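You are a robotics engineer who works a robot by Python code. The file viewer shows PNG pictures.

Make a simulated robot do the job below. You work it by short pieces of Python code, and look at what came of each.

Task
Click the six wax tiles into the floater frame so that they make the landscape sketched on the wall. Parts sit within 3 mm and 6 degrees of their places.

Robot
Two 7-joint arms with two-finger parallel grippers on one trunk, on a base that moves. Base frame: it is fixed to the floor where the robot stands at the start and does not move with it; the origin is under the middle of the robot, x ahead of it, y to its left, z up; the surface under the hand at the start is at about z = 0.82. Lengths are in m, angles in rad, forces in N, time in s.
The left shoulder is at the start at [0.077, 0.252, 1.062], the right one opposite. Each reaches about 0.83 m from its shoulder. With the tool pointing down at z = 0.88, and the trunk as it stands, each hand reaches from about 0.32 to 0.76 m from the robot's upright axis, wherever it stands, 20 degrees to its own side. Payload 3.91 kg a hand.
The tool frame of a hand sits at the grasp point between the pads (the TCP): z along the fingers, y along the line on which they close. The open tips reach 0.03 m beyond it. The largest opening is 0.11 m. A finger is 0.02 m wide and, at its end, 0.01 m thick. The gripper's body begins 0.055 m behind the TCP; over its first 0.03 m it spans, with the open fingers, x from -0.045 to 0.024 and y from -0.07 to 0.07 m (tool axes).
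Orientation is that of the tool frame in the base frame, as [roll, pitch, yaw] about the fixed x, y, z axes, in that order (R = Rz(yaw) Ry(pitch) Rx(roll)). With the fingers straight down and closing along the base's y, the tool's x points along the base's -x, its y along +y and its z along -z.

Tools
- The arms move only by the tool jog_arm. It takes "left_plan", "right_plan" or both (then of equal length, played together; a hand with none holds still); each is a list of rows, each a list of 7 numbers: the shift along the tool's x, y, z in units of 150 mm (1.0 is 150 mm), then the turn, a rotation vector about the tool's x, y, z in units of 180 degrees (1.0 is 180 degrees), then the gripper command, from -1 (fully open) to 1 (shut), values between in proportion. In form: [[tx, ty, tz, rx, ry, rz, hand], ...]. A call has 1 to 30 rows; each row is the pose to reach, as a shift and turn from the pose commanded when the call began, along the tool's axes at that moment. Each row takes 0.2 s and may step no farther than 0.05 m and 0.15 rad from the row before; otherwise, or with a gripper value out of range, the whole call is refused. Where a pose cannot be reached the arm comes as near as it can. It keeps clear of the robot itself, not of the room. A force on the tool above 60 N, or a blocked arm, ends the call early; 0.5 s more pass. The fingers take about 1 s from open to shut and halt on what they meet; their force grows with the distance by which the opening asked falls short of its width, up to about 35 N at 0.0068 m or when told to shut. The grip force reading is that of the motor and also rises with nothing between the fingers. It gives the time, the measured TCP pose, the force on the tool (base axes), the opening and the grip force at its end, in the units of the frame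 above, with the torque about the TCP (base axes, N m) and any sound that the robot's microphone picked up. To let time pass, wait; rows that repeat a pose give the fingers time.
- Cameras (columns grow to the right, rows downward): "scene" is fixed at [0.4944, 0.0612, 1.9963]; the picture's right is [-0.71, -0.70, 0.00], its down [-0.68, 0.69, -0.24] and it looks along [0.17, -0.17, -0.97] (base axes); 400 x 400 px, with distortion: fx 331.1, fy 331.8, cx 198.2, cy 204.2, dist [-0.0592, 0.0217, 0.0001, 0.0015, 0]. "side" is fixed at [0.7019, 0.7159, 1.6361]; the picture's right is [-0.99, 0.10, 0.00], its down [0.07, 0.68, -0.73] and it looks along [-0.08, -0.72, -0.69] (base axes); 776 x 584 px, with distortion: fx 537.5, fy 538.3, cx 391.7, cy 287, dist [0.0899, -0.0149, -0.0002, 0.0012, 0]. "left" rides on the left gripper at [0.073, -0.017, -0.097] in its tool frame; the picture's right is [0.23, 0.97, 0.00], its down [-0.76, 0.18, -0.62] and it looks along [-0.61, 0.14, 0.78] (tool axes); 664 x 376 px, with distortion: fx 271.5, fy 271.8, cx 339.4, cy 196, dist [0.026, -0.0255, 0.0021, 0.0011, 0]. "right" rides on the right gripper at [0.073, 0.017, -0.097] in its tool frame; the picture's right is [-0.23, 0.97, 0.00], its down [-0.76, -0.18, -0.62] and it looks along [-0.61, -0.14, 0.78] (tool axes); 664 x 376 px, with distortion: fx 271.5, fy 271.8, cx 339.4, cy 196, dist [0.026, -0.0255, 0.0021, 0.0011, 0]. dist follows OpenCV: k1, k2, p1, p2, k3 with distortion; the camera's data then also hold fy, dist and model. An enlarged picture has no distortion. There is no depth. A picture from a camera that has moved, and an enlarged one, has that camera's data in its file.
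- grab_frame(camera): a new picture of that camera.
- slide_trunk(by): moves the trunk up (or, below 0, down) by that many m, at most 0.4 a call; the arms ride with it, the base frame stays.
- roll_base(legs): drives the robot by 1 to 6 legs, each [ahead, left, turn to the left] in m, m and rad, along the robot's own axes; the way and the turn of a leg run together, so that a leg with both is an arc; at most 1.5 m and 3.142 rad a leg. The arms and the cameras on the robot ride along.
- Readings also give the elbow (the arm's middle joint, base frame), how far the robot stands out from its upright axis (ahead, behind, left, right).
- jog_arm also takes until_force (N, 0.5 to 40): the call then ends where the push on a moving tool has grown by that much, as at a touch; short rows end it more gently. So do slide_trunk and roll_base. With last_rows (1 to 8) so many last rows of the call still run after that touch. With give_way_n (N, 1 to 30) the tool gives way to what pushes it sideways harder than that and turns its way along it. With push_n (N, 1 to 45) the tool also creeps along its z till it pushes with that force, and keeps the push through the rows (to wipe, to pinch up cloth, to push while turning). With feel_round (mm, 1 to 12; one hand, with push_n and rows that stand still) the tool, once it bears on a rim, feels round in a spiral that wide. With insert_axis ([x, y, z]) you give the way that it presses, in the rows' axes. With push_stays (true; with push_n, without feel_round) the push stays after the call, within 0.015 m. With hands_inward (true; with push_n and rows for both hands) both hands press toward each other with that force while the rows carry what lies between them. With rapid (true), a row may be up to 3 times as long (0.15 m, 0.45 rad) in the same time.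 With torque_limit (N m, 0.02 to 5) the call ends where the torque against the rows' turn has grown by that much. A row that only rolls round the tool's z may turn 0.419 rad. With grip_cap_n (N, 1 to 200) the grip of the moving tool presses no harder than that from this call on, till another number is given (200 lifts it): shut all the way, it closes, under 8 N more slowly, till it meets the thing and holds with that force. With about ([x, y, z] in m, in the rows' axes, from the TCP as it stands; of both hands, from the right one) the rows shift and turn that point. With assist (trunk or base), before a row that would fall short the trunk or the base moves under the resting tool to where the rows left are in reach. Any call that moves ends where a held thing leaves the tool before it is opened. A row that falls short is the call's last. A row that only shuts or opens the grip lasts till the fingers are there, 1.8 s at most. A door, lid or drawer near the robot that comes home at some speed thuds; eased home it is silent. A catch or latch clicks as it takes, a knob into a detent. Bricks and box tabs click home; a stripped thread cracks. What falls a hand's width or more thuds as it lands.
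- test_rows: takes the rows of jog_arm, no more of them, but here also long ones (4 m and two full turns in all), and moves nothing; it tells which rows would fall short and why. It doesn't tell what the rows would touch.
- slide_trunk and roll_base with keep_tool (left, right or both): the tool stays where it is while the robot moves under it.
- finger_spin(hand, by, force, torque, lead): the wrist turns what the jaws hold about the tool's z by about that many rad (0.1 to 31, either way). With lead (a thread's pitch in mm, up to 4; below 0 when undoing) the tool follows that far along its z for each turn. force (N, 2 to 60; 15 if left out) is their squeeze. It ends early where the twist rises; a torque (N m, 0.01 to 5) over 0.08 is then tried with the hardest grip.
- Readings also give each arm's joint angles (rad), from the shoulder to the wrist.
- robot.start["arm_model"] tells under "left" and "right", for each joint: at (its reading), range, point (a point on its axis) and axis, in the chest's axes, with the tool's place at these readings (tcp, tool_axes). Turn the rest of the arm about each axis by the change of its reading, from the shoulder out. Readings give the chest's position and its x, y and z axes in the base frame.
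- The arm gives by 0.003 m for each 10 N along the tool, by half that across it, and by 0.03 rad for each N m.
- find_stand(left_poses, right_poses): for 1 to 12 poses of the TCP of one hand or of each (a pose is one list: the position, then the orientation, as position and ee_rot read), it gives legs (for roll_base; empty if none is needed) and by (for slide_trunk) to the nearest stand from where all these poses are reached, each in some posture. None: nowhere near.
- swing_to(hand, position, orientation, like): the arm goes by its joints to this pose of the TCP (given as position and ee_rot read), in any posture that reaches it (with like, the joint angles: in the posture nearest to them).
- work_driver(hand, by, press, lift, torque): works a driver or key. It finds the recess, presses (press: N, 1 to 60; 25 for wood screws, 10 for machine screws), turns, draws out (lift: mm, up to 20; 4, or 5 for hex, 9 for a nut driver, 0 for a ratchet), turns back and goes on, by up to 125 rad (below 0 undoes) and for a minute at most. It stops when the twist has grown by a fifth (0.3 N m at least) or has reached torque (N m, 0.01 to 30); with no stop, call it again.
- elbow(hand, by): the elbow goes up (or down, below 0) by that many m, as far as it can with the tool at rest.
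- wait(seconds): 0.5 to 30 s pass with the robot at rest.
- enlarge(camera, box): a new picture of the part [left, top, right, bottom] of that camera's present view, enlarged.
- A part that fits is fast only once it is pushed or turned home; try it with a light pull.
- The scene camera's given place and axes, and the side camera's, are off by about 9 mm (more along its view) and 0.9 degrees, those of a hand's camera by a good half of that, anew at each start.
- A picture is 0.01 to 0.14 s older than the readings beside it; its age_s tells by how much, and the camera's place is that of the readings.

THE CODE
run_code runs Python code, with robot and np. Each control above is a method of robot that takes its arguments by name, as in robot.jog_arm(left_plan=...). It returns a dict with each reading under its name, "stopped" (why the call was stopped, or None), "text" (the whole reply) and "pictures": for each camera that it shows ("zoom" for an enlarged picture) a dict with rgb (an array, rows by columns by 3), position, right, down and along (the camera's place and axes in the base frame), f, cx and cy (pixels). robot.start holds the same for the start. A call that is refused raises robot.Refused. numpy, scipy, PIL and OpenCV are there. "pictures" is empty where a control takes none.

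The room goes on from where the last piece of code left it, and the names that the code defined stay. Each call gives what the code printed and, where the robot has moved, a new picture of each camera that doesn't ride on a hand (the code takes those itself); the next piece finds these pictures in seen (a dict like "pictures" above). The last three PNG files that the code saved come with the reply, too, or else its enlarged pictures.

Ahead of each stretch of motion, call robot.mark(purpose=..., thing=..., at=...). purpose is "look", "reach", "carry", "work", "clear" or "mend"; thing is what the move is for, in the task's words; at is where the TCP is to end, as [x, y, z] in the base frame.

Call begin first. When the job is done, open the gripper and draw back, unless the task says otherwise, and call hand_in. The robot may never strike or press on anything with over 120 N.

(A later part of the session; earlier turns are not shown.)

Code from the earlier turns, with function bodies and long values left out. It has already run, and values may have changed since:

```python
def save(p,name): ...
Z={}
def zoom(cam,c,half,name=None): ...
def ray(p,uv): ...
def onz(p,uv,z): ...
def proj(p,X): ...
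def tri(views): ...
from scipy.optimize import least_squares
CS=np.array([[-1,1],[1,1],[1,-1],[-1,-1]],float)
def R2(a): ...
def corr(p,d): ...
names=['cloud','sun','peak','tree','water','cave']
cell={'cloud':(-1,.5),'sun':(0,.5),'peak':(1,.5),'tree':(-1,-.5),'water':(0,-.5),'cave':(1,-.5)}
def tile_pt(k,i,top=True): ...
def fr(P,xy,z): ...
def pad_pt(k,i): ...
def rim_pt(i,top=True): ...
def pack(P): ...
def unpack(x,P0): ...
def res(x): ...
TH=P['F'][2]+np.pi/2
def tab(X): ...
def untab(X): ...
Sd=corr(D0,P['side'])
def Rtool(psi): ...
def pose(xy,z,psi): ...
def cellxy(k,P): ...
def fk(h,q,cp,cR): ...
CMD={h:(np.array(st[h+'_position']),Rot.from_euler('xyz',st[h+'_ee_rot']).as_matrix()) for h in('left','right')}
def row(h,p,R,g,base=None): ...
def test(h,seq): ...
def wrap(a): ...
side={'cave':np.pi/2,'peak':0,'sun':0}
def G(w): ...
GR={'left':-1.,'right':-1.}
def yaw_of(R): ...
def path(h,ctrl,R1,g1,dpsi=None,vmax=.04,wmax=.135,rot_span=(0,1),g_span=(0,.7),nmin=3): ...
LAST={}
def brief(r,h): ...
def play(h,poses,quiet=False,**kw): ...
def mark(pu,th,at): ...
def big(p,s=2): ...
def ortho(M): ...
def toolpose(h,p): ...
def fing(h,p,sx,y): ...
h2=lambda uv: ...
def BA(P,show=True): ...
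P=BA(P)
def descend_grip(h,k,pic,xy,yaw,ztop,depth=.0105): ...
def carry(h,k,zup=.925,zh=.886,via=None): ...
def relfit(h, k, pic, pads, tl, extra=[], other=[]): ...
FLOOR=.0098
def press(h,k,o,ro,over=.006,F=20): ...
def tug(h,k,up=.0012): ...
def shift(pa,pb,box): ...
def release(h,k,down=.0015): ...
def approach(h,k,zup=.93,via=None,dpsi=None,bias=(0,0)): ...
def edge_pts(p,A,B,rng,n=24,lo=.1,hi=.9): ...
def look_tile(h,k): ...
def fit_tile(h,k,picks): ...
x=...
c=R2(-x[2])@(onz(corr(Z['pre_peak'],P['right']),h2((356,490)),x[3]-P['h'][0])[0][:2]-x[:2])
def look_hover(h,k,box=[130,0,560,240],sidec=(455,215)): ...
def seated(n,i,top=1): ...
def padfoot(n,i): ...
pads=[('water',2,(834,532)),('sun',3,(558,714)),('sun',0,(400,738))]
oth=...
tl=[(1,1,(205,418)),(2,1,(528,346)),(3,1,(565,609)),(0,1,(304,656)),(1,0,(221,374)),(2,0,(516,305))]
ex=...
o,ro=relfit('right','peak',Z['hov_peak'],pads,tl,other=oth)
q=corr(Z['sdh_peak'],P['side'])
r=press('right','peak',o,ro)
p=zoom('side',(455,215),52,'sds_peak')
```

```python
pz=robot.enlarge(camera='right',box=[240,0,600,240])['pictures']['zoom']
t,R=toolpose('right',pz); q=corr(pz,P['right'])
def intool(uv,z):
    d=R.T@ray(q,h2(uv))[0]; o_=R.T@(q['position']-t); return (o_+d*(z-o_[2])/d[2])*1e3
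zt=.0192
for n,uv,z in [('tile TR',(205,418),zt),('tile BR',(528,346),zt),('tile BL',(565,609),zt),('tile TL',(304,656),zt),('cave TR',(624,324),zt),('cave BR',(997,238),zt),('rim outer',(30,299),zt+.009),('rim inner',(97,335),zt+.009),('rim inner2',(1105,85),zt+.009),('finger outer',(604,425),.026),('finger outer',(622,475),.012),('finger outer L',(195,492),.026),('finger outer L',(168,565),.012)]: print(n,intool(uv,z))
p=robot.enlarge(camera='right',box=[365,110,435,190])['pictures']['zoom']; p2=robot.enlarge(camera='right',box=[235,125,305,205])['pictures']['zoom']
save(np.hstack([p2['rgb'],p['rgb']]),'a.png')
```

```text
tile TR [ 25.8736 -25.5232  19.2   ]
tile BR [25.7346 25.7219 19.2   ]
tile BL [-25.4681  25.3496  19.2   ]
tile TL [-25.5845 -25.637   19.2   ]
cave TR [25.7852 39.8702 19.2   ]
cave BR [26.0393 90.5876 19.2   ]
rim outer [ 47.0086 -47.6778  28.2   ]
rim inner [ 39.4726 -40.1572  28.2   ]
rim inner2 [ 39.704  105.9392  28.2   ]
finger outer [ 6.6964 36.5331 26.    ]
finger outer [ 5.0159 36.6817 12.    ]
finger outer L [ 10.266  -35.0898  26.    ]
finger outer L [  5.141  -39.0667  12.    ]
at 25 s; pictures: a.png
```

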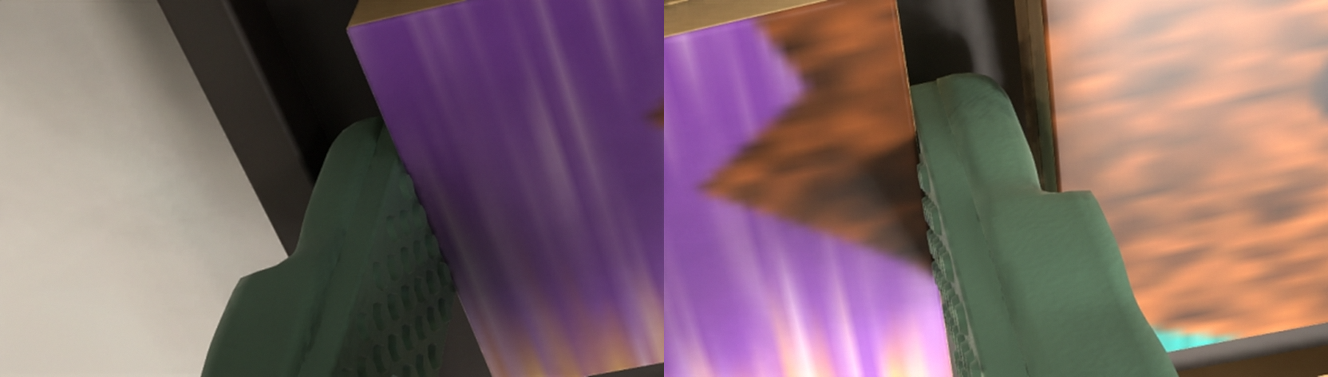

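```python
def tug(h,k,extra=.0012):
    r=LAST['r']; F=np.array(r[h+'_ft_force']); p0,R=CMD[h]
    pu=p0+np.r_[F[:2]*.00015,F[2]/2080+extra]
    mark('work','wax tile (%s), light pull'%k,pu)
    return play(h,[((p0+2*pu)/3,R,1.),(pu,R,1.)])
r=tug('right','peak')
p=zoom('side',(455,215),52,'sdt_peak'); print('pads',shift(Z['sds_peak'],p,(190,290,470,450)),'vs hover',shift(Z['sdh_peak'],p,(190,290,470,450)),'cave',shift(Z['sds_peak'],p,(505,170,612,300)),'peak',shift(Z['sds_peak'],p,(360,170,450,250)))
```

```text
time: 25.4
right_position: [0.4082, -0.4368, 0.8674]
right_ee_rot: [3.142, -0.002, -2.271]
right_ft_force: [-0.4, 1.1, -2.5]
right_moment: [0.0, 0.02, 0.05]
right_width: 0.0508
right_grip_force: 34.5
right_joint angles: [-0.159, 1.709, 0.644, 2.07, 1.621, -1.45, -0.286]
right_elbow: [0.1379, -0.5788, 1.0939]
right joints allow a turn about the tool's z of: [3.142, -2.618]
robot x, y, heading: [0.0004, -0.0001, 0.001]
chest position: [0.0602, -0.0011, 1.0717]
read-cmd mm [-0.9652 -1.7085 -0.5342] rot [-0.0018  0.001   0.0004]
pads [-0.1957 -0.6084] vs hover [-0.4058 -0.5033] cave [-0.1635 -0.7007] peak [-0.382  -0.7655]
at 25 s; pictures: scene, side, 093_zoom.png
```

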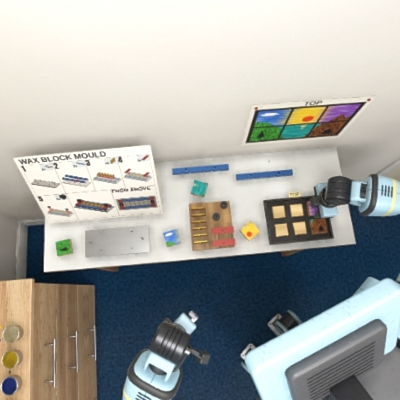

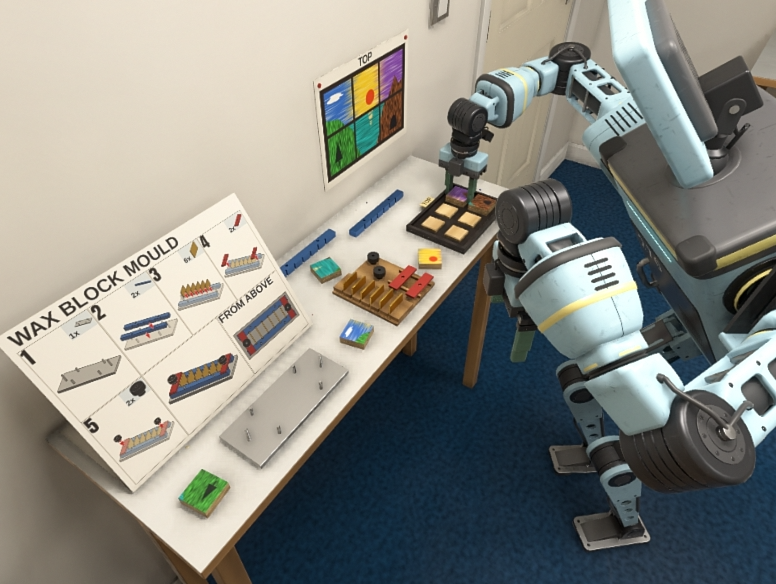

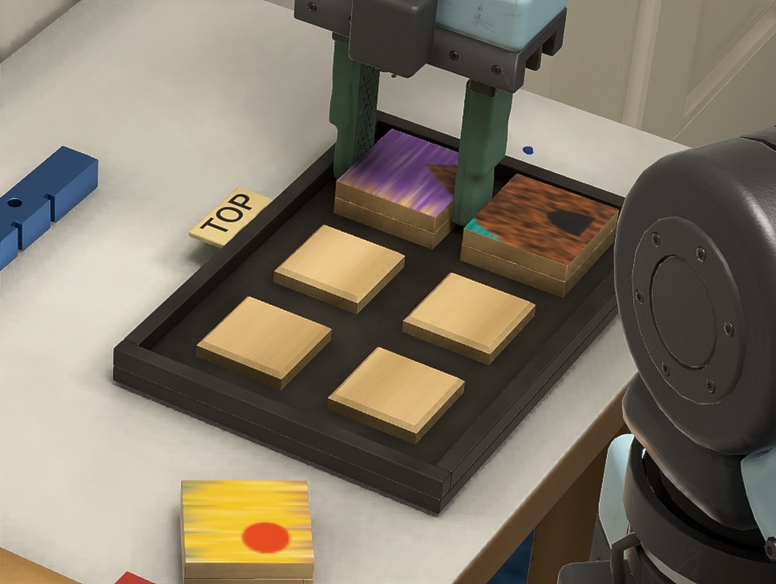

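```python
def release(h,k,down=.0012):
    p0,R=CMD[h]; p1=p0-[0,0,down]; g=G(.055)
    mark('clear','wax tile (%s)'%k,p1+[0,0,.022])
    return play(h,[(p1,R,1.),(p1,R,g),(p1+[0,0,.008],R,g),(p1+[0,0,.022],R,g)],quiet=True)
r=release('right','peak'); print(r['right_width'],r['right_ft_force'],r.get('heard'))
p=approach('right','sun',bias=(.000,.001))
p=zoom('side',(455,215),52,'sdr_peak'); print('pads',shift(Z['sds_peak'],p,(400,270,540,370)),'cave',shift(Z['sds_peak'],p,(505,170,612,300))); save(p,'c.png')
```

```text
read-cmd mm [-1.2652 -1.6085  0.2658] rot [-0.0033  0.0007  0.0014]
0.0551 [0.1, -0.1, 0.3] None
10 rows
time: 29.1
right_position: [0.5215, -0.2144, 0.9014]
right_ee_rot: [3.136, 0.0, 3.037]
right_ft_force: [0.6, -0.9, -0.1]
right_moment: [0.01, -0.01, -0.04]
right_width: 0.0724
right_grip_force: 0.1
right_joint angles: [-0.518, 2.468, 1.0, 1.794, 1.902, -1.255, 1.061]
right_elbow: [0.3283, -0.4421, 1.1758]
right joints allow a turn about the tool's z of: [1.92, -4.014]
robot x, y, heading: [0.0004, -0.0001, 0.001]
chest position: [0.0603, -0.0006, 1.0724]
read-cmd mm [ 0.7974 -2.9108  1.4   ] rot [ 0.0056 -0.0006  0.0016]
0 [507.9189 592.694 ]
1 [372.4899 205.2786]
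2 [837.4014  92.6315]
3 [901.213  513.1799]
pads [-1.1042 -1.5696] cave [-1.0472 -1.4067]
at 29 s; pictures: scene, side, a.png, c.png
```

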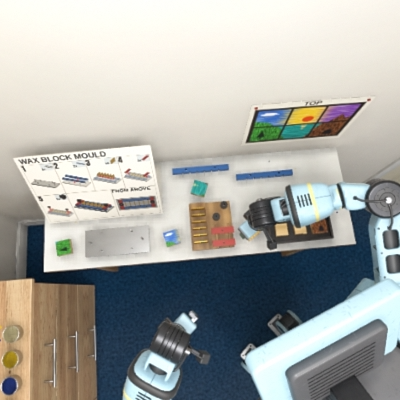

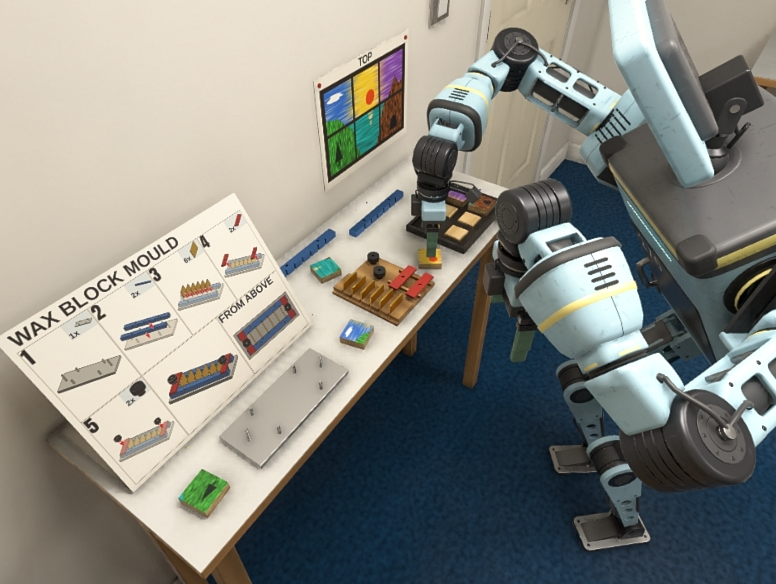

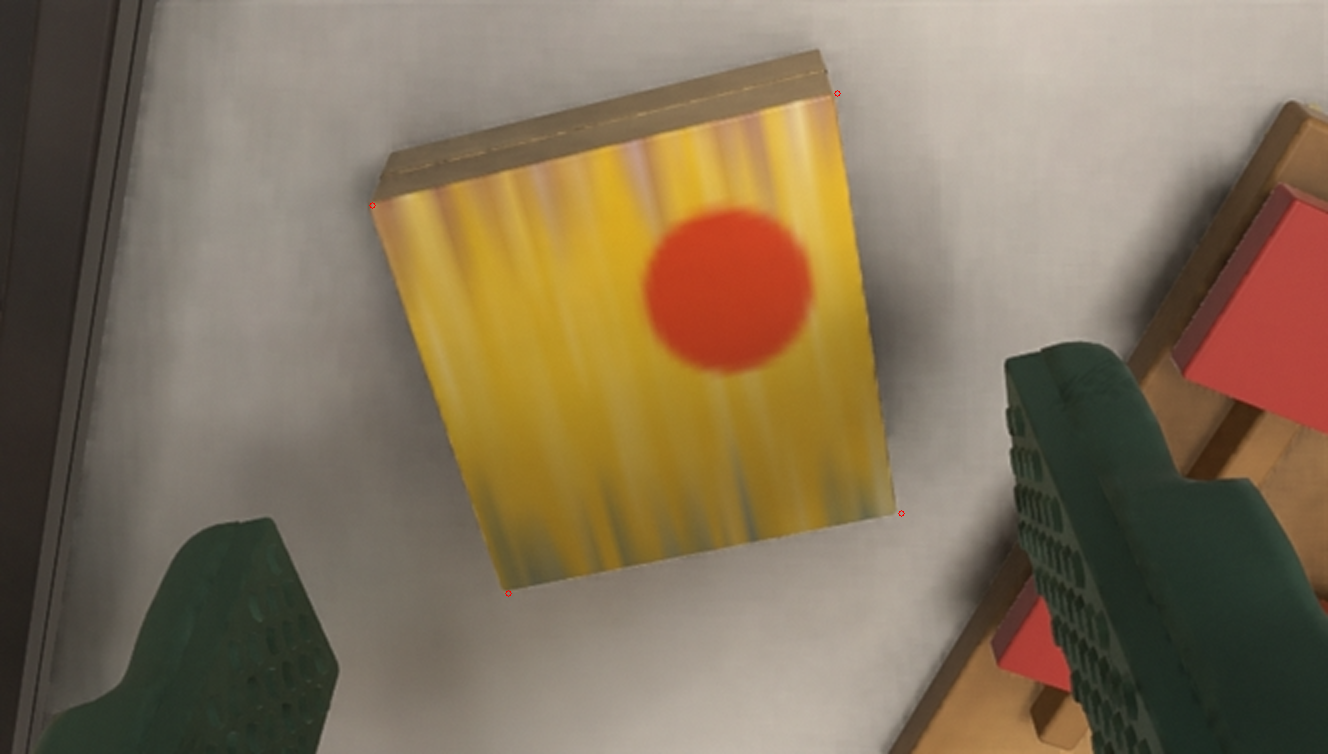

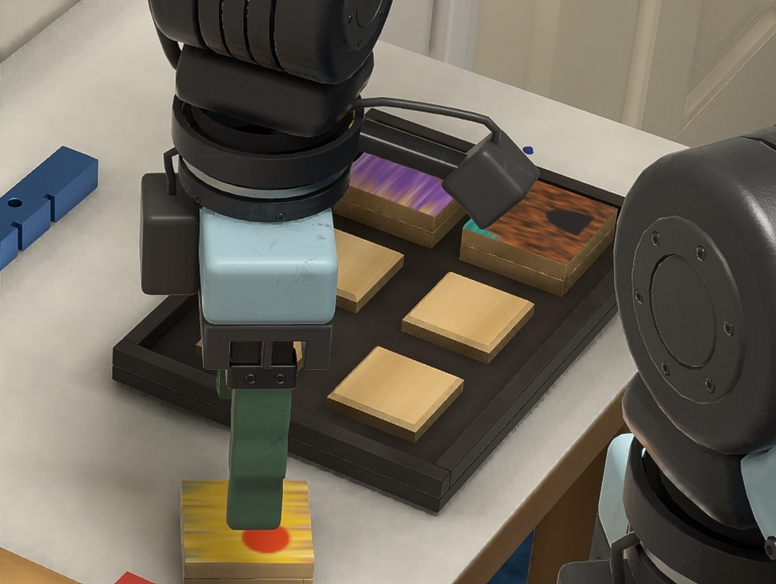

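```python
F_START=P['F'].copy()
q=corr(Z['sds_peak'],P['side']); X=np.r_[P['F'][:2],P['zt']+.017]; P['F'][:2]=onz(q,proj(q,X)[0]+[1.1,-3.4],X[2])[0][:2]; print(P['F']-F_START)
x=fit_tile('right','sun',[(0,1,(506,591)),(1,1,(370,206)),(2,1,(834,95)),(3,1,(896,514)),(1,0,(391,152)),(2,0,(819,49))])
qq=corr(Z['pre_sun'],P['right'])
for uv,z in [((1183,376),.02),((999,667),.02),((1128,358),0),((1018,542),0)]: print(R2(-x[2])@(onz(qq,h2(uv),x[3]-P['h'][0]+z)[0][:2]-x[:2]))
r=descend_grip('right','sun',Z['pre_sun'],x[:2],x[2],x[3])
assert .049<r['right_width']<.053 and not r['stopped']
r=carry('right','sun'); look_hover('right','sun',box=[220,0,600,240])
```

```text
[-0.001  -0.0025  0.    ]
tile [ 0.5207 -0.2129  3.0321  0.8358] was [ 0.5207 -0.2125  3.0354] rms 0.6351044796347262
[-0.0136 -0.0606]
[-0.0506 -0.036 ]
[-0.0201 -0.0589]
[-0.0446 -0.0427]
shift [-0.0007  0.0007 -0.0457] turn -0.006071619088286351
time: 31.6
right_position: [0.5179, -0.212, 0.8564]
right_ee_rot: [3.136, 0.002, 3.032]
right_ft_force: [0.5, 0.8, 0.1]
right_moment: [-0.01, 0.0, -0.04]
right_width: 0.0511
right_grip_force: 35.2
right_joint angles: [-0.641, 2.456, 1.028, 1.808, 1.789, -1.215, 1.117]
right_elbow: [0.336, -0.445, 1.146]
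right joints allow a turn about the tool's z of: [1.92, -4.014]
robot x, y, heading: [0.0004, -0.0001, 0.001]
chest position: [0.0597, -0.0003, 1.0726]
read-cmd mm [-2.1199 -1.2023  2.1183] rot [ 0.0053 -0.0026  0.0027]
11 rows
time: 34.2
right_position: [0.4522, -0.389, 0.8861]
right_ee_rot: [3.139, -0.002, -2.269]
right_ft_force: [0.1, 0.3, -0.8]
right_moment: [-0.01, -0.01, 0.01]
right_width: 0.0511
right_grip_force: 35.4
right_joint angles: [-0.475, 1.897, 0.981, 1.99, 1.691, -1.435, -0.187]
right_elbow: [0.1982, -0.561, 1.1159]
right joints allow a turn about the tool's z of: [3.142, -2.793]
robot x, y, heading: [0.0004, -0.0001, 0.001]
chest position: [0.0599, 0.0008, 1.0739]
read-cmd mm [ 0.793  -1.6857  0.1   ] rot [0.0001 0.0033 0.0038]
cloud [(0, (436, 741)), (1, (395, 621)), (2, (574, 588)), (3, (595, 716))]
sun [(0, (369, 543)), (1, (307, 361)), (2, (528, 310)), (3, (560, 506))]
peak [(0, (265, 238)), (3, (506, 176))]
tree [(0, (683, 702)), (1, (673, 570)), (2, (870, 535)), (3, (855, 674))]
water [(0, (667, 485)), (1, (653, 281)), (2, (903, 224)), (3, (880, 443))]
cave [(0, (643, 141)), (3, (920, 71))]
at 34 s; pictures: scene, side, b.png, c.png
```

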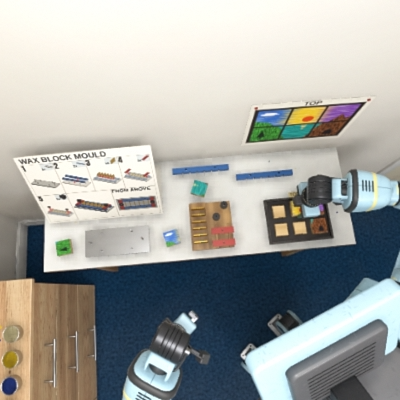

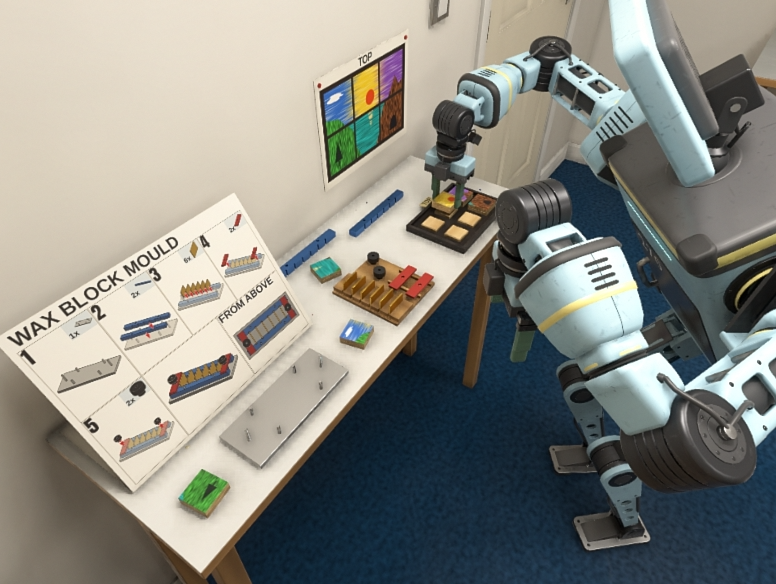

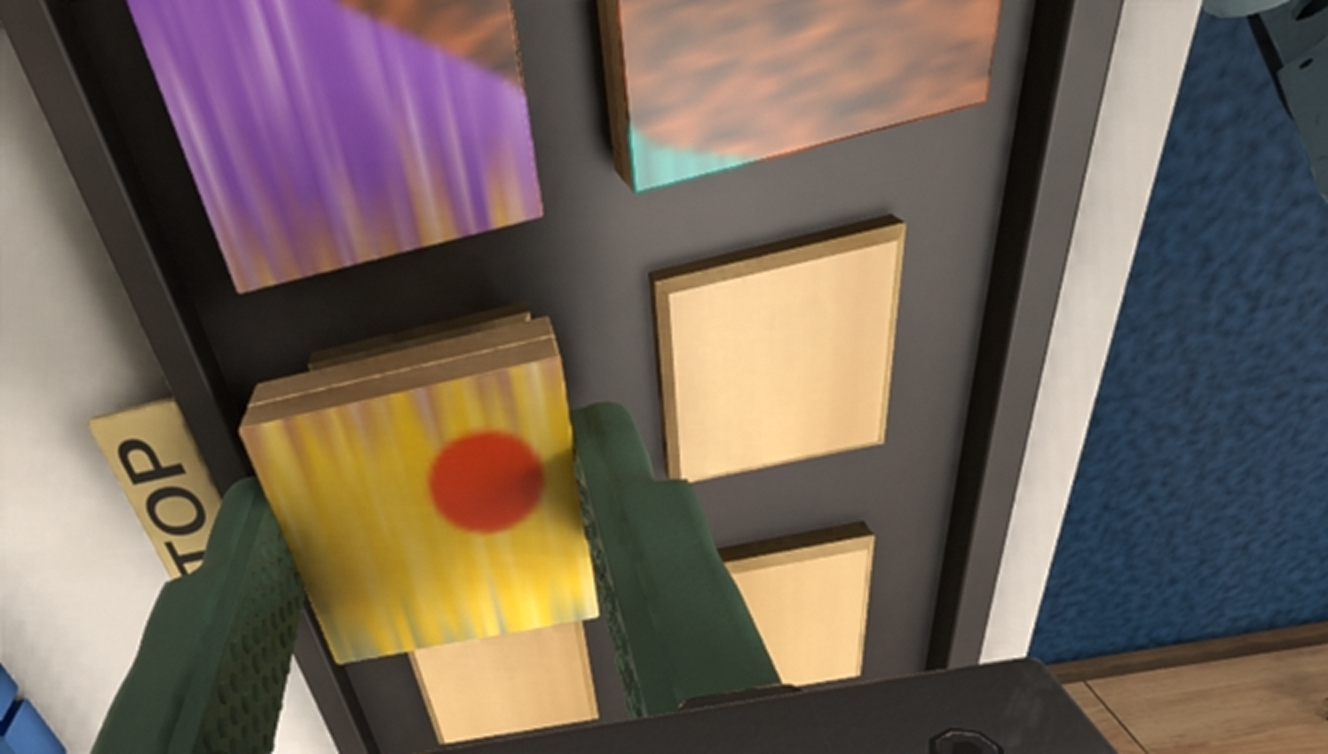

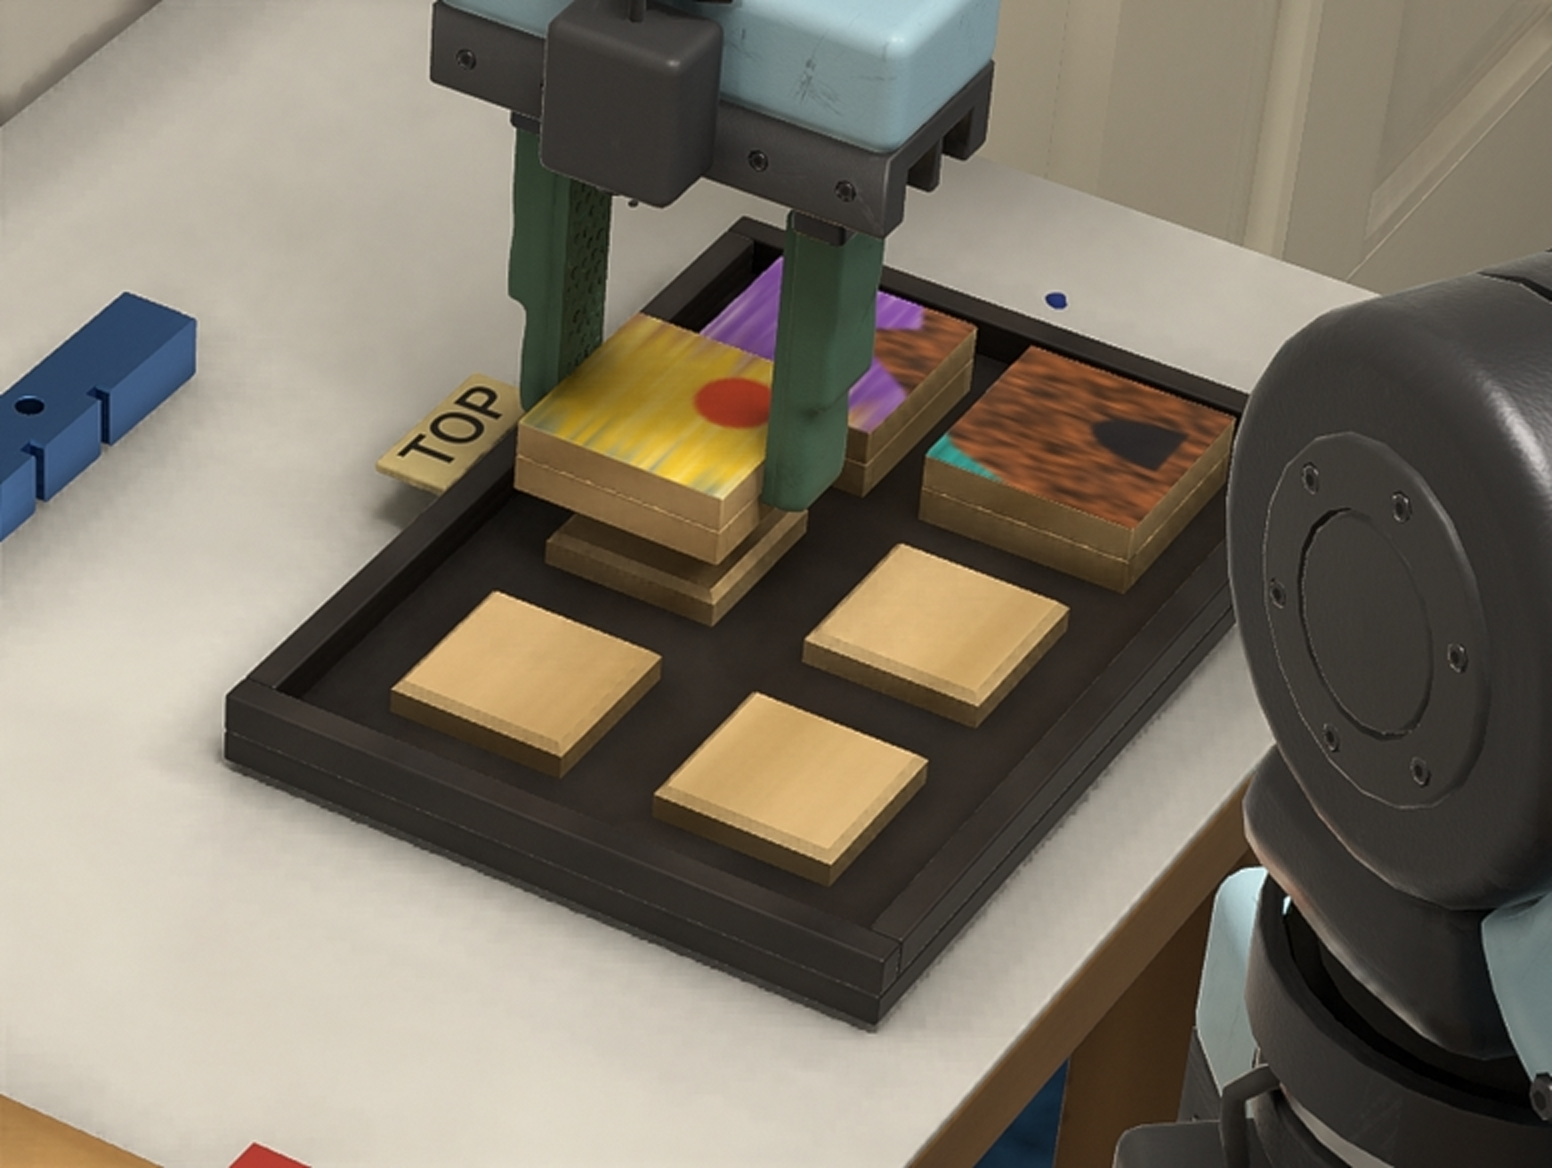

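```python
pads=[('water',1,(655,282)),('water',2,(906,223)),('water',3,(884,443)),('tree',2,(874,536)),('cloud',3,(598,719)),('cloud',0,(440,744))]
oth=[(seated('peak',0),(238,293)),(seated('peak',3),(543,216)),(seated('cave',0),(636,193)),(seated('cave',3),(986,101)),(padfoot('water',1),(649,272)),(padfoot('water',2),(892,214)),(padfoot('tree',2),(864,521))]
tl=[(1,1,(240,428)),(2,1,(559,357)),(3,1,(598,617)),(0,1,(339,664)),(1,0,(258,384)),(2,0,(549,316))]
ex=[('side',Z['sdh_sun'],i,t_,uv) for i,t_,uv in [(0,1,(517,421)),(3,1,(721,499)),(0,0,(514,489)),(3,0,(716,566))]]
o,ro=relfit('right','sun',Z['hov_sun'],pads,tl,other=oth); o2,ro2=relfit('right','sun',Z['hov_sun'],pads,tl,ex,oth)
assert np.linalg.norm(o-o2)<.001 and np.linalg.norm(o[:2])<.004
r=press('right','sun',o,ro)
p=zoom('side',(455,215),52,'sds_sun')
if 'snap' in r['text'] and not r['stopped']:
    r=tug('right','sun')
    p=zoom('side',(455,215),52); print('pads',shift(Z['sds_sun'],p,(190,320,470,450)),'sun',shift(Z['sds_sun'],p,(280,260,375,325)))
save(p,'c.png')
```

```text
rms 0.53 max 1.41 cam shift [ 0.0006 -0.0005 -0.0013] [0.0007 0.0016 0.0086] 
 tile bottom centre in cell frame mm [-0.6175  1.8004 29.9775] rot [-0.0059  0.0024 -0.0015]
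rms 0.59 max 1.48 cam shift [ 0.0008 -0.0006 -0.0011] [0.0016 0.0021 0.009 ] 
 tile bottom centre in cell frame mm [-0.6873  1.9972 30.0004] rot [-0.0037  0.0049 -0.004 ]
seat [ 0.4496 -0.3866  0.8658]
time: 36.3
right_position: [0.4497, -0.3875, 0.8664]
right_ee_rot: [3.138, 0.0, -2.271]
right_ft_force: [-0.4, -2.7, 15.2]
right_moment: [0.17, 0.21, 0.07]
right_width: 0.0511
right_grip_force: 35.2
right_joint angles: [-0.518, 1.895, 0.976, 1.995, 1.66, -1.395, -0.178]
right_elbow: [0.1981, -0.5618, 1.1064]
right joints allow a turn about the tool's z of: [3.142, -2.793]
robot x, y, heading: [0.0004, -0.0001, 0.001]
chest position: [0.0584, 0.0002, 1.0722]
heard: snap
read-cmd mm [ 0.0665 -0.8767  6.5775] rot [0.0023 0.0027 0.0003]
time: 37.1
right_position: [0.4492, -0.388, 0.8681]
right_ee_rot: [-3.141, -0.002, -2.27]
right_ft_force: [0.1, 0.1, -3.9]
right_moment: [-0.08, -0.16, 0.01]
right_width: 0.0511
right_grip_force: 35.2
right_joint angles: [-0.51, 1.892, 0.974, 2.004, 1.656, -1.398, -0.171]
right_elbow: [0.1965, -0.5612, 1.1095]
right joints allow a turn about the tool's z of: [3.142, -2.793]
robot x, y, heading: [0.0004, -0.0001, 0.001]
chest position: [0.061, -0.0001, 1.072]
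read-cmd mm [-0.3735 -0.9717 -0.2302] rot [-0.0019  0.0008  0.0013]
pads [-0.0533 -0.6739] sun [ 0.1374 -1.0807]
at 37 s; pictures: scene, side, c.png
```

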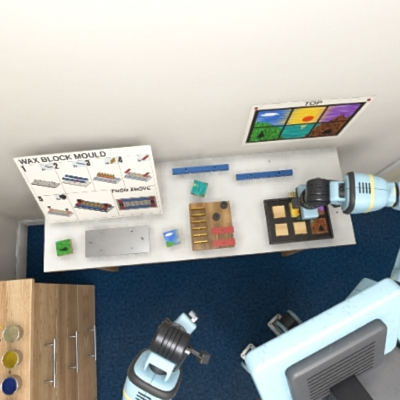

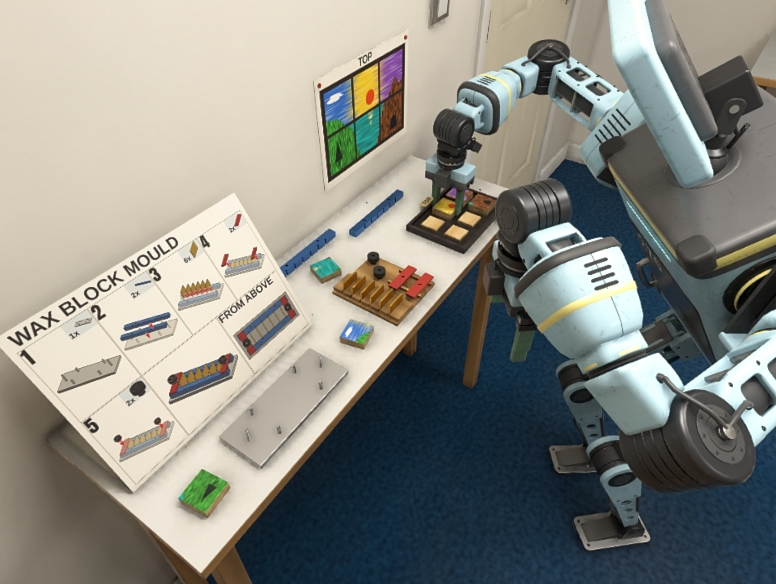

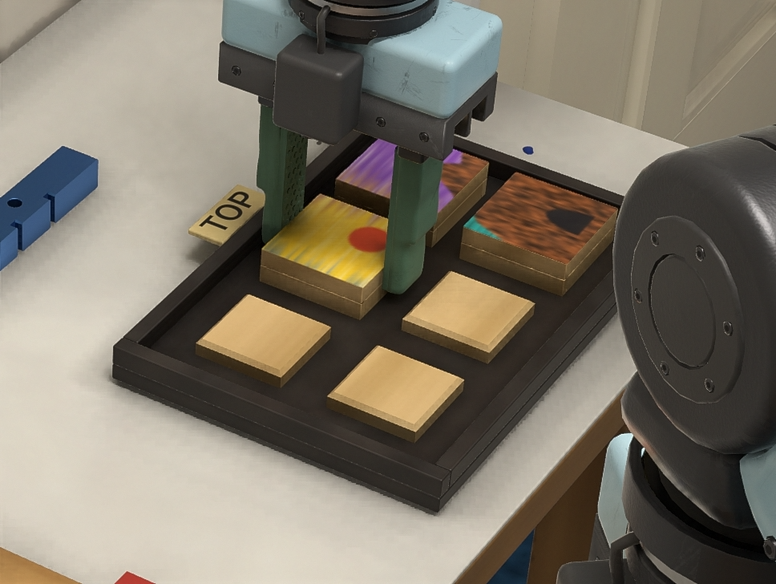

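```python
side.update(water=np.pi,cloud=np.pi,tree=np.pi)
print('corner',tab(onz(Sd,(567,160),0)[0]),'wall',tab(onz(Sd,(600,168),0)[0]),'thing',tab(onz(Sd,(757,66),.75)[0]),tab(onz(Sd,(775,85),.75)[0]),'feet',[tab(v) for v in onz(Sd,[(549,447),(573,518),(585,551),(650,540)],0.01)])
L=[]
for k in ('water','cloud','tree'): L+=[pose(P[k],.855,P[k][2]+side[k]),pose(cellxy(k,P),.86,P['F'][2]+side[k])]
print(robot.find_stand(left_poses=L)['text'])
def try_stand(a,l,hd):
    b=untab([a,l]); th=TH+np.radians(hd); T=lambda xy:R2(-th)@(np.array(xy[:2])-b); out=[]
    for ks in (('water','cloud'),('tree',)):
        seq=[]
        for k in ks:
            a0=P[k][2]+side[k]-th; a1=a0+wrap(P['F'][2]-P[k][2]); c=T(cellxy(k,P)); s=T(P[k])
            seq+=[(s,.92,a0),(s,.855,a0),(s,.93,a0),((s+c)/2,.93,(a0+a1)/2),(c,.92,a1),(c,.855,a1),(c,.92,a1)]
        out.append(test('left',seq)['text'])
    print(a,l,hd,'shoulder',np.array([a,l])+R2(np.radians(hd))@[.077,.252],out)
for s_ in [(.14,.17,0),(.11,.19,-10),(.08,.21,-20),(.05,.21,-20),(.08,.24,-20),(.08,.18,-20),(.04,.24,-30)]: try_stand(*s_)
```

```text
corner [ 0.801  -1.8461  0.    ] wall [ 0.6177 -1.8631  0.    ] thing [ 0.1284 -1.5727  0.75  ] [ 0.0453 -1.4226  0.75  ] feet [array([ 0.1722, -0.0662,  0.01  ]), array([0.0275, 0.1114, 0.01  ]), array([-0.0317,  0.1808,  0.01  ]), array([-0.1704,  0.044 ,  0.01  ])]
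legs: [[0.225, -0.075, 0.0], [0.0, 0.0, -0.524]]
by: 0.0
0.14 0.17 0 shoulder [0.217 0.422] ['left hand would fall short: row 5, 6, 7, 8, 9, 10, 11, 12, 13, 14 (row 5: joint 7 at its end (1 is at the shoulder); short by 0.012 m and 0.035 rad; another posture of the arm reaches the last pose; with assist the robot looks for a place from which the rows are in reach)', 'left hand would fall short: row 1, 2, 3, 4 (row 1: joint 7 at its end (1 is at the shoulder); short by 0.058 m and 0.017 rad; another posture of the arm reaches the last pose; with assist the robot looks for a place from which the rows are in reach)']
0.11 0.19 -10 shoulder [0.2296 0.4248] ['left hand would fall short: row 8, 9, 10, 11, 12, 13, 14 (row 8: joint 6, 7 at its end (1 is at the shoulder); short by 0.104 m and 0.052 rad; another posture of the arm reaches the last pose; with assist the robot looks for a place from which the rows are in reach)', 'left hand would fall short: row 1, 2, 3, 4 (row 1: joint 7 at its end (1 is at the shoulder); short by 0.058 m and 0.017 rad; another posture of the arm reaches the last pose; with assist the robot looks for a place from which the rows are in reach)']
0.08 0.21 -20 shoulder [0.2385 0.4205] ['left hand would fall short: row 8, 9, 10, 11, 12, 13, 14 (row 8: joint 6, 7 at its end (1 is at the shoulder); short by 0.099 m and 0.052 rad; another posture of the arm reaches the last pose; with assist the robot looks for a place from which the rows are in reach)', 'left hand would fall short: row 1, 2, 3, 4 (row 1: joint 7 at its end (1 is at the shoulder); short by 0.07 m and 0.052 rad; another posture of the arm reaches the last pose; with assist the robot looks for a place from which the rows are in reach)']
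0.05 0.21 -20 shoulder [0.2085 0.4205] ['left hand would fall short: row 5, 6, 7, 8, 9, 10, 11, 12, 13, 14 (row 5: joint 7 at its end (1 is at the shoulder); short by 0.023 m and 0.07 rad; another posture of the arm reaches the last pose; with assist the robot looks for a place from which the rows are in reach)', 'left hand would fall short: row 1, 2, 3, 4 (row 1: joint 7 at its end (1 is at the shoulder); short by 0.071 m and 0.052 rad; another posture of the arm reaches the last pose; with assist the robot looks for a place from which the rows are in reach)']
0.08 0.24 -20 shoulder [0.2385 0.4505] ['left hand would fall short: row 8, 9, 10, 11, 12, 13, 14 (row 8: joint 6, 7 at its end (1 is at the shoulder); short by 0.058 m and 0.017 rad; another posture of the arm reaches the last pose; with assist the robot looks for a place from which the rows are in reach)', 'left hand would fall short: row 1, 2, 3, 4 (row 1: joint 7 at its end (1 is at the shoulder); short by 0.03 m and 0.017 rad; another posture of the arm reaches the last pose; with assist the robot looks for a place from which the rows are in reach)']
0.08 0.18 -20 shoulder [0.2385 0.3905] ['left hand would fall short: row 8, 9, 10, 11, 12, 13, 14 (row 8: joint 6, 7 at its end (1 is at the shoulder); short by 0.136 m and 0.07 rad; another posture of the arm reaches the last pose; with assist the robot looks for a place from which the rows are in reach)', 'left hand would fall short: row 1, 2, 3, 4 (row 1: joint 7 at its end (1 is at the shoulder); short by 0.108 m and 0.07 rad; another posture of the arm reaches the last pose; with assist the robot looks for a place from which the rows are in reach)']
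0.04 0.24 -30 shoulder [0.2327 0.4197] ['left hand would fall short: row 8, 9, 10, 11, 12, 13, 14 (row 8: joint 6, 7 at its end (1 is at the shoulder); short by 0.104 m and 0.052 rad; another posture of the arm reaches the last pose; with assist the robot looks for a place from which the rows are in reach)', 'left hand would fall short: row 1, 2, 3, 4 (row 1: joint 7 at its end (1 is at the shoulder); short by 0.076 m and 0.07 rad; another posture of the arm reaches the last pose; with assist the robot looks for a place from which the rows are in reach)']
at 37 s; pictures: scene, side
```

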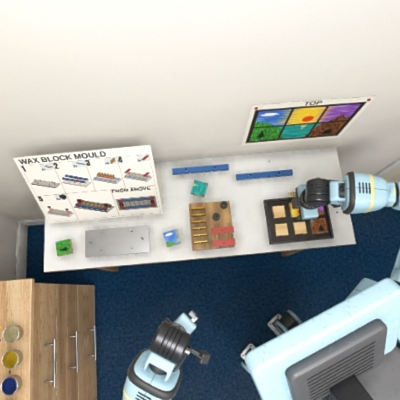

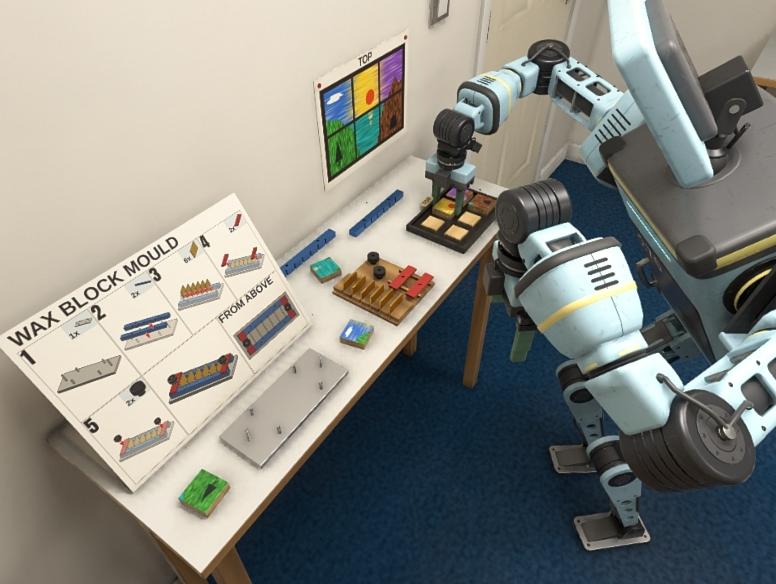

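```python
def try_stand(a,l,hd):
    b=untab([a,l]); th=TH+np.radians(hd); T=lambda xy:R2(-th)@(np.array(xy[:2])-b); out=[]
    for ks in (('water','cloud'),('cloud','tree')):
        seq=[]
        for k in ks:
            a0=P[k][2]+side[k]-th; a1=a0+wrap(P['F'][2]-P[k][2]); c=T(cellxy(k,P)); s=T(P[k])
            if not seq: seq=[((s+CMD['left'][0][:2])/2,1.0,np.pi+((a0-np.pi)%(2*np.pi))/2)]
            seq+=[(s,.92,a0),(s,.855,a0),(s,.93,a0),((s+c)/2,.94,(a0+a1)/2),(c,.92,a1),(c,.855,a1),(c,.92,a1)]
        out.append(test('left',seq)['text'][:170])
    print(a,l,hd,out)
for nm,sa in (('bottom',-np.pi/2),('right',0)):
    side.update(water=sa,cloud=sa,tree=sa); print(nm)
    for s_ in [(.17,.15,10),(.14,.17,0),(.11,.19,-10),(.08,.21,-20),(.11,.16,-10),(.11,.22,-10),(.08,.19,-10),(.14,.19,-10)]: try_stand(*s_)
```

```text
bottom
0.17 0.15 10 ["left hand would fall short: row 6, 7, 8, 9 (row 6: the arm would meet the robot's body; short by 0.068 m and 0.209 rad; another posture of the arm reaches the last pose; ", 'every row is in reach']
0.14 0.17 0 ["left hand would fall short: row 6, 7, 8 (row 6: the arm would meet the robot's body; short by 0.02 m and 0.052 rad; another posture of the arm reaches the last pose; with", 'every row is in reach']
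0.11 0.19 -10 ['every row is in reach', 'every row is in reach']
0.08 0.21 -20 ['every row is in reach', 'every row is in reach']
0.11 0.16 -10 ['every row is in reach', 'every row is in reach']
0.11 0.22 -10 ['every row is in reach', 'every row is in reach']
0.08 0.19 -10 ['every row is in reach', 'every row is in reach']
0.14 0.19 -10 ['every row is in reach', 'every row is in reach']
right
0.17 0.15 10 ["left hand would fall short: row 6, 7, 8, 9 (row 6: the arm would meet the robot's body; short by 0.068 m and 0.209 rad; another posture of the arm reaches the last pose; ", 'every row is in reach']
0.14 0.17 0 ["left hand would fall short: row 6, 7, 8 (row 6: the arm would meet the robot's body; short by 0.02 m and 0.052 rad; another posture of the arm reaches the last pose; with", 'left hand would fall short: row 9, 10, 11, 12 (row 9: joint 7 at its end (1 is at the shoulder); short by 0.363 m and 2.129 rad; another posture of the arm reaches the la']
0.11 0.19 -10 ['every row is in reach', 'left hand would fall short: row 9, 10, 11, 12, 13, 14, 15 (row 9: joint 7 at its end (1 is at the shoulder); short by 0.36 m and 2.112 rad; another posture of the arm rea']
0.08 0.21 -20 ['every row is in reach', 'left hand would fall short: row 9, 10, 11, 12 (row 9: joint 7 at its end (1 is at the shoulder); short by 0.361 m and 2.112 rad; another posture of the arm reaches the la']
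0.11 0.16 -10 ['every row is in reach', 'left hand would fall short: row 9, 10, 11, 12 (row 9: joint 7 at its end (1 is at the shoulder); short by 0.372 m and 2.164 rad; another posture of the arm reaches the la']
0.11 0.22 -10 ['every row is in reach', 'left hand would fall short: row 9, 10, 11, 12 (row 9: joint 7 at its end (1 is at the shoulder); short by 0.35 m and 2.042 rad; another posture of the arm reaches the las']
0.08 0.19 -10 ['every row is in reach', 'left hand would fall short: row 9, 10, 11, 12 (row 9: joint 7 at its end (1 is at the shoulder); short by 0.366 m and 2.147 rad; another posture of the arm reaches the la']
0.14 0.19 -10 ['every row is in reach', 'left hand would fall short: row 9, 10, 11, 12, 13, 14, 15 (row 9: joint 7 at its end (1 is at the shoulder); short by 0.355 m and 2.077 rad; another posture of the arm re']
at 37 s; pictures: scene, side
```

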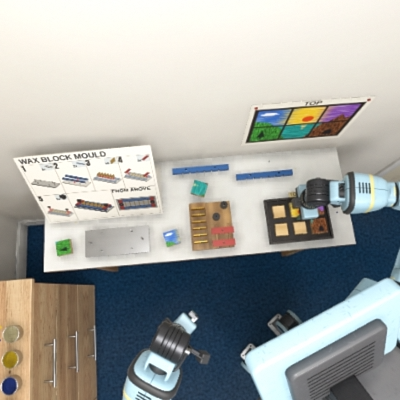

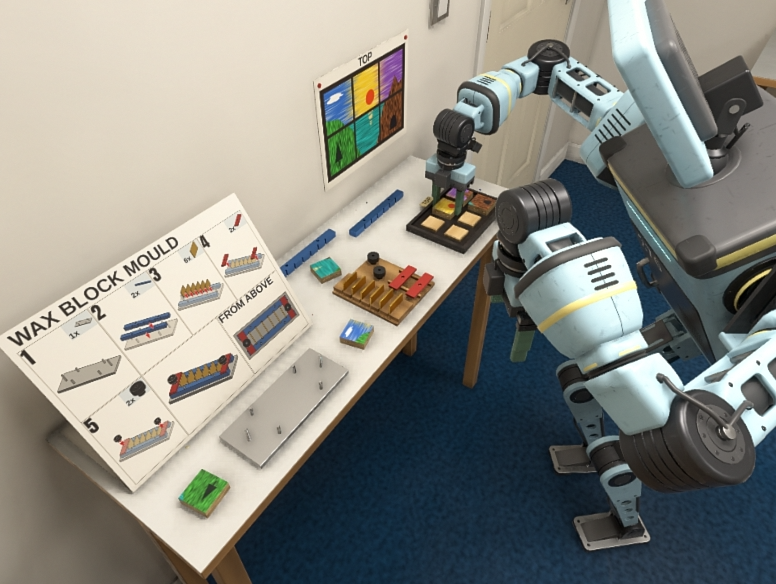

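```python
side.update(water=-np.pi/2,cloud=-np.pi/2,tree=-np.pi/2)
def release_away(h,k,end,down=.0012):
    p0,R=CMD[h]; p1=p0-[0,0,down]; g=G(.055)
    head=[(p1,R,1.),(p1,R,g),(p1+[0,0,.007],R,g),(p1+[0,0,.02],R,g)]
    keep=(CMD[h],GR[h]); CMD[h]=(head[-1][0],R); GR[h]=g
    pl=path(h,[np.r_[p1[:2],end[2]-.03],end],R,-1.,g_span=(.2,.9))[1:]
    CMD[h],GR[h]=keep
    mark('clear','wax tile (%s)'%k,end)
    return play(h,head+pl)
r=release_away('right','sun',np.array([.39,-.45,1.0]))
assert not r['stopped']
b=untab([.095,.195]); th=TH+np.radians(-15)
V=np.array([[np.sin(th),-(1-np.cos(th))],[1-np.cos(th),np.sin(th)]])/th; leg=np.linalg.solve(V,b); print(b,th,leg)
mark('reach','wax tile (water)',np.r_[P['water'][:2],.856])
r=robot.roll_base(legs=[[float(leg[0]),float(leg[1]),float(th)]]); print(r['text']); RB=r
```

```text
time: 39.5
right_position: [0.3898, -0.4526, 1.0]
right_ee_rot: [-3.141, 0.0, -2.27]
right_ft_force: [-0.9, 1.2, 0.2]
right_moment: [0.03, -0.02, -0.01]
right_width: 0.1101
right_grip_force: 0.0
right_joint angles: [-0.15, 1.667, 1.079, 2.019, 1.799, -1.861, -0.314]
right_elbow: [0.1271, -0.5796, 1.0972]
right joints allow a turn about the tool's z of: [3.316, -2.618]
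robot x, y, heading: [0.0004, -0.0001, 0.001]
chest position: [0.0608, 0.0001, 1.0721]
read-cmd mm [-0.2 -2.6  0. ] rot [-0.0004 -0.0005  0.0013]
[0.1983 0.0878] -0.9625588263877243 [0.1405 0.1764]
time: 42.4
left_position: [0.6106, -0.2016, 1.0495]
left_ee_rot: [3.141, -0.001, 2.163]
left_ft_force: [0.0, 0.4, -0.2]
left_moment: [-0.03, -0.01, 0.01]
left_width: 0.1102
left_grip_force: 0.1
left_joint angles: [2.236, 0.649, -1.15, 1.833, -1.351, 2.011, -1.89]
left_elbow: [0.7586, 0.0321, 1.1018]
right_position: [0.0431, -0.4864, 1.0]
right_ee_rot: [-3.139, -0.002, 3.033]
right_ft_force: [0.0, -0.5, 0.1]
right_moment: [-0.04, 0.0, -0.01]
right_width: 0.1101
right_grip_force: 0.1
right_joint angles: [-0.152, 1.669, 1.077, 2.018, 1.799, -1.861, -0.312]
right_elbow: [-0.2138, -0.3405, 1.0954]
trunk travel left (down, up): [-0.324, 0.19]
robot x, y, heading: [0.1999, 0.0895, -0.98]
stands out: [0.517, 0.312, 0.506, 0.649]
chest position: [0.2327, 0.0387, 1.0727]
chest axes: [[0.4718, -0.7014, -0.5342], [0.8298, 0.558, 0.0002], [0.2979, -0.4434, 0.8453]]
at 42 s; pictures: scene, side
```

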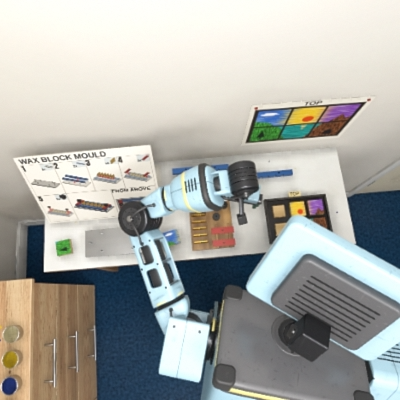

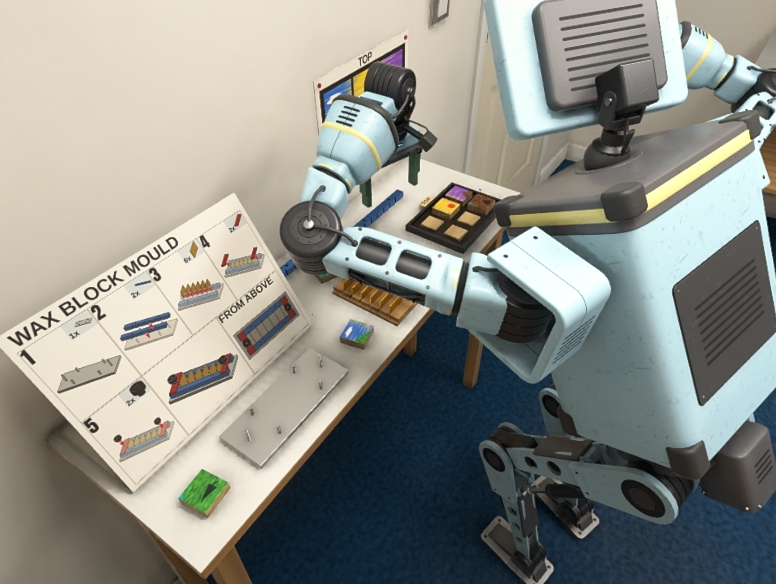

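```python
CMD['left']=(np.array([.6109,-.2012,1.049]),Rtool(np.pi-.9795)); CMD['right']=(np.array(RB['right_position']),Rtool(3.033))
k='water'; tgt=np.r_[P[k][:2],.9]
pl=path('left',[np.r_[tgt[:2],.98],tgt],Rtool(P[k][2]+side[k]),G(.07)); print(len(pl))
t_=robot.test_rows(left_plan=[row('left',*x) for x in pl])['text']; print(t_); assert t_.startswith('every')
mark('reach','wax tile (water)',np.r_[P[k][:2],.856])
r=play('left',pl); p=look_tile('left',k); print(toolpose('left',p)[0])
f=robot.grab_frame(camera='left')['pictures']['left']; save(big(f),'b.png')
p=zoom('side',(326,258),48,'sd_l1'); save(p,'c.png')
```

```text
14
every row is in reach
time: 45.6
left_position: [0.7609, -0.2, 0.9]
left_ee_rot: [3.139, -0.002, -2.636]
left_ft_force: [-0.6, 1.1, -0.2]
left_moment: [-0.03, 0.0, -0.01]
left_width: 0.0698
left_grip_force: 0.0
left_joint angles: [2.208, 0.897, -1.585, 1.651, -1.518, 1.611, -0.902]
left_elbow: [0.78, 0.111, 1.0752]
left joints allow a turn about the tool's z of: [2.094, -3.84]
robot x, y, heading: [0.2002, 0.0894, -0.98]
chest position: [0.2338, 0.0384, 1.0714]
read-cmd mm [ 1.156  -1.9853  0.    ] rot [0.0013 0.003  0.0024]
0 [818.9084 611.3107]
1 [411.0997 527.5471]
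2 [479.3898  90.0431]
3 [963.7702 210.6271]
[ 0.7606 -0.1998  0.8999]
at 46 s; pictures: scene, side, a.png, b.png, c.png
```

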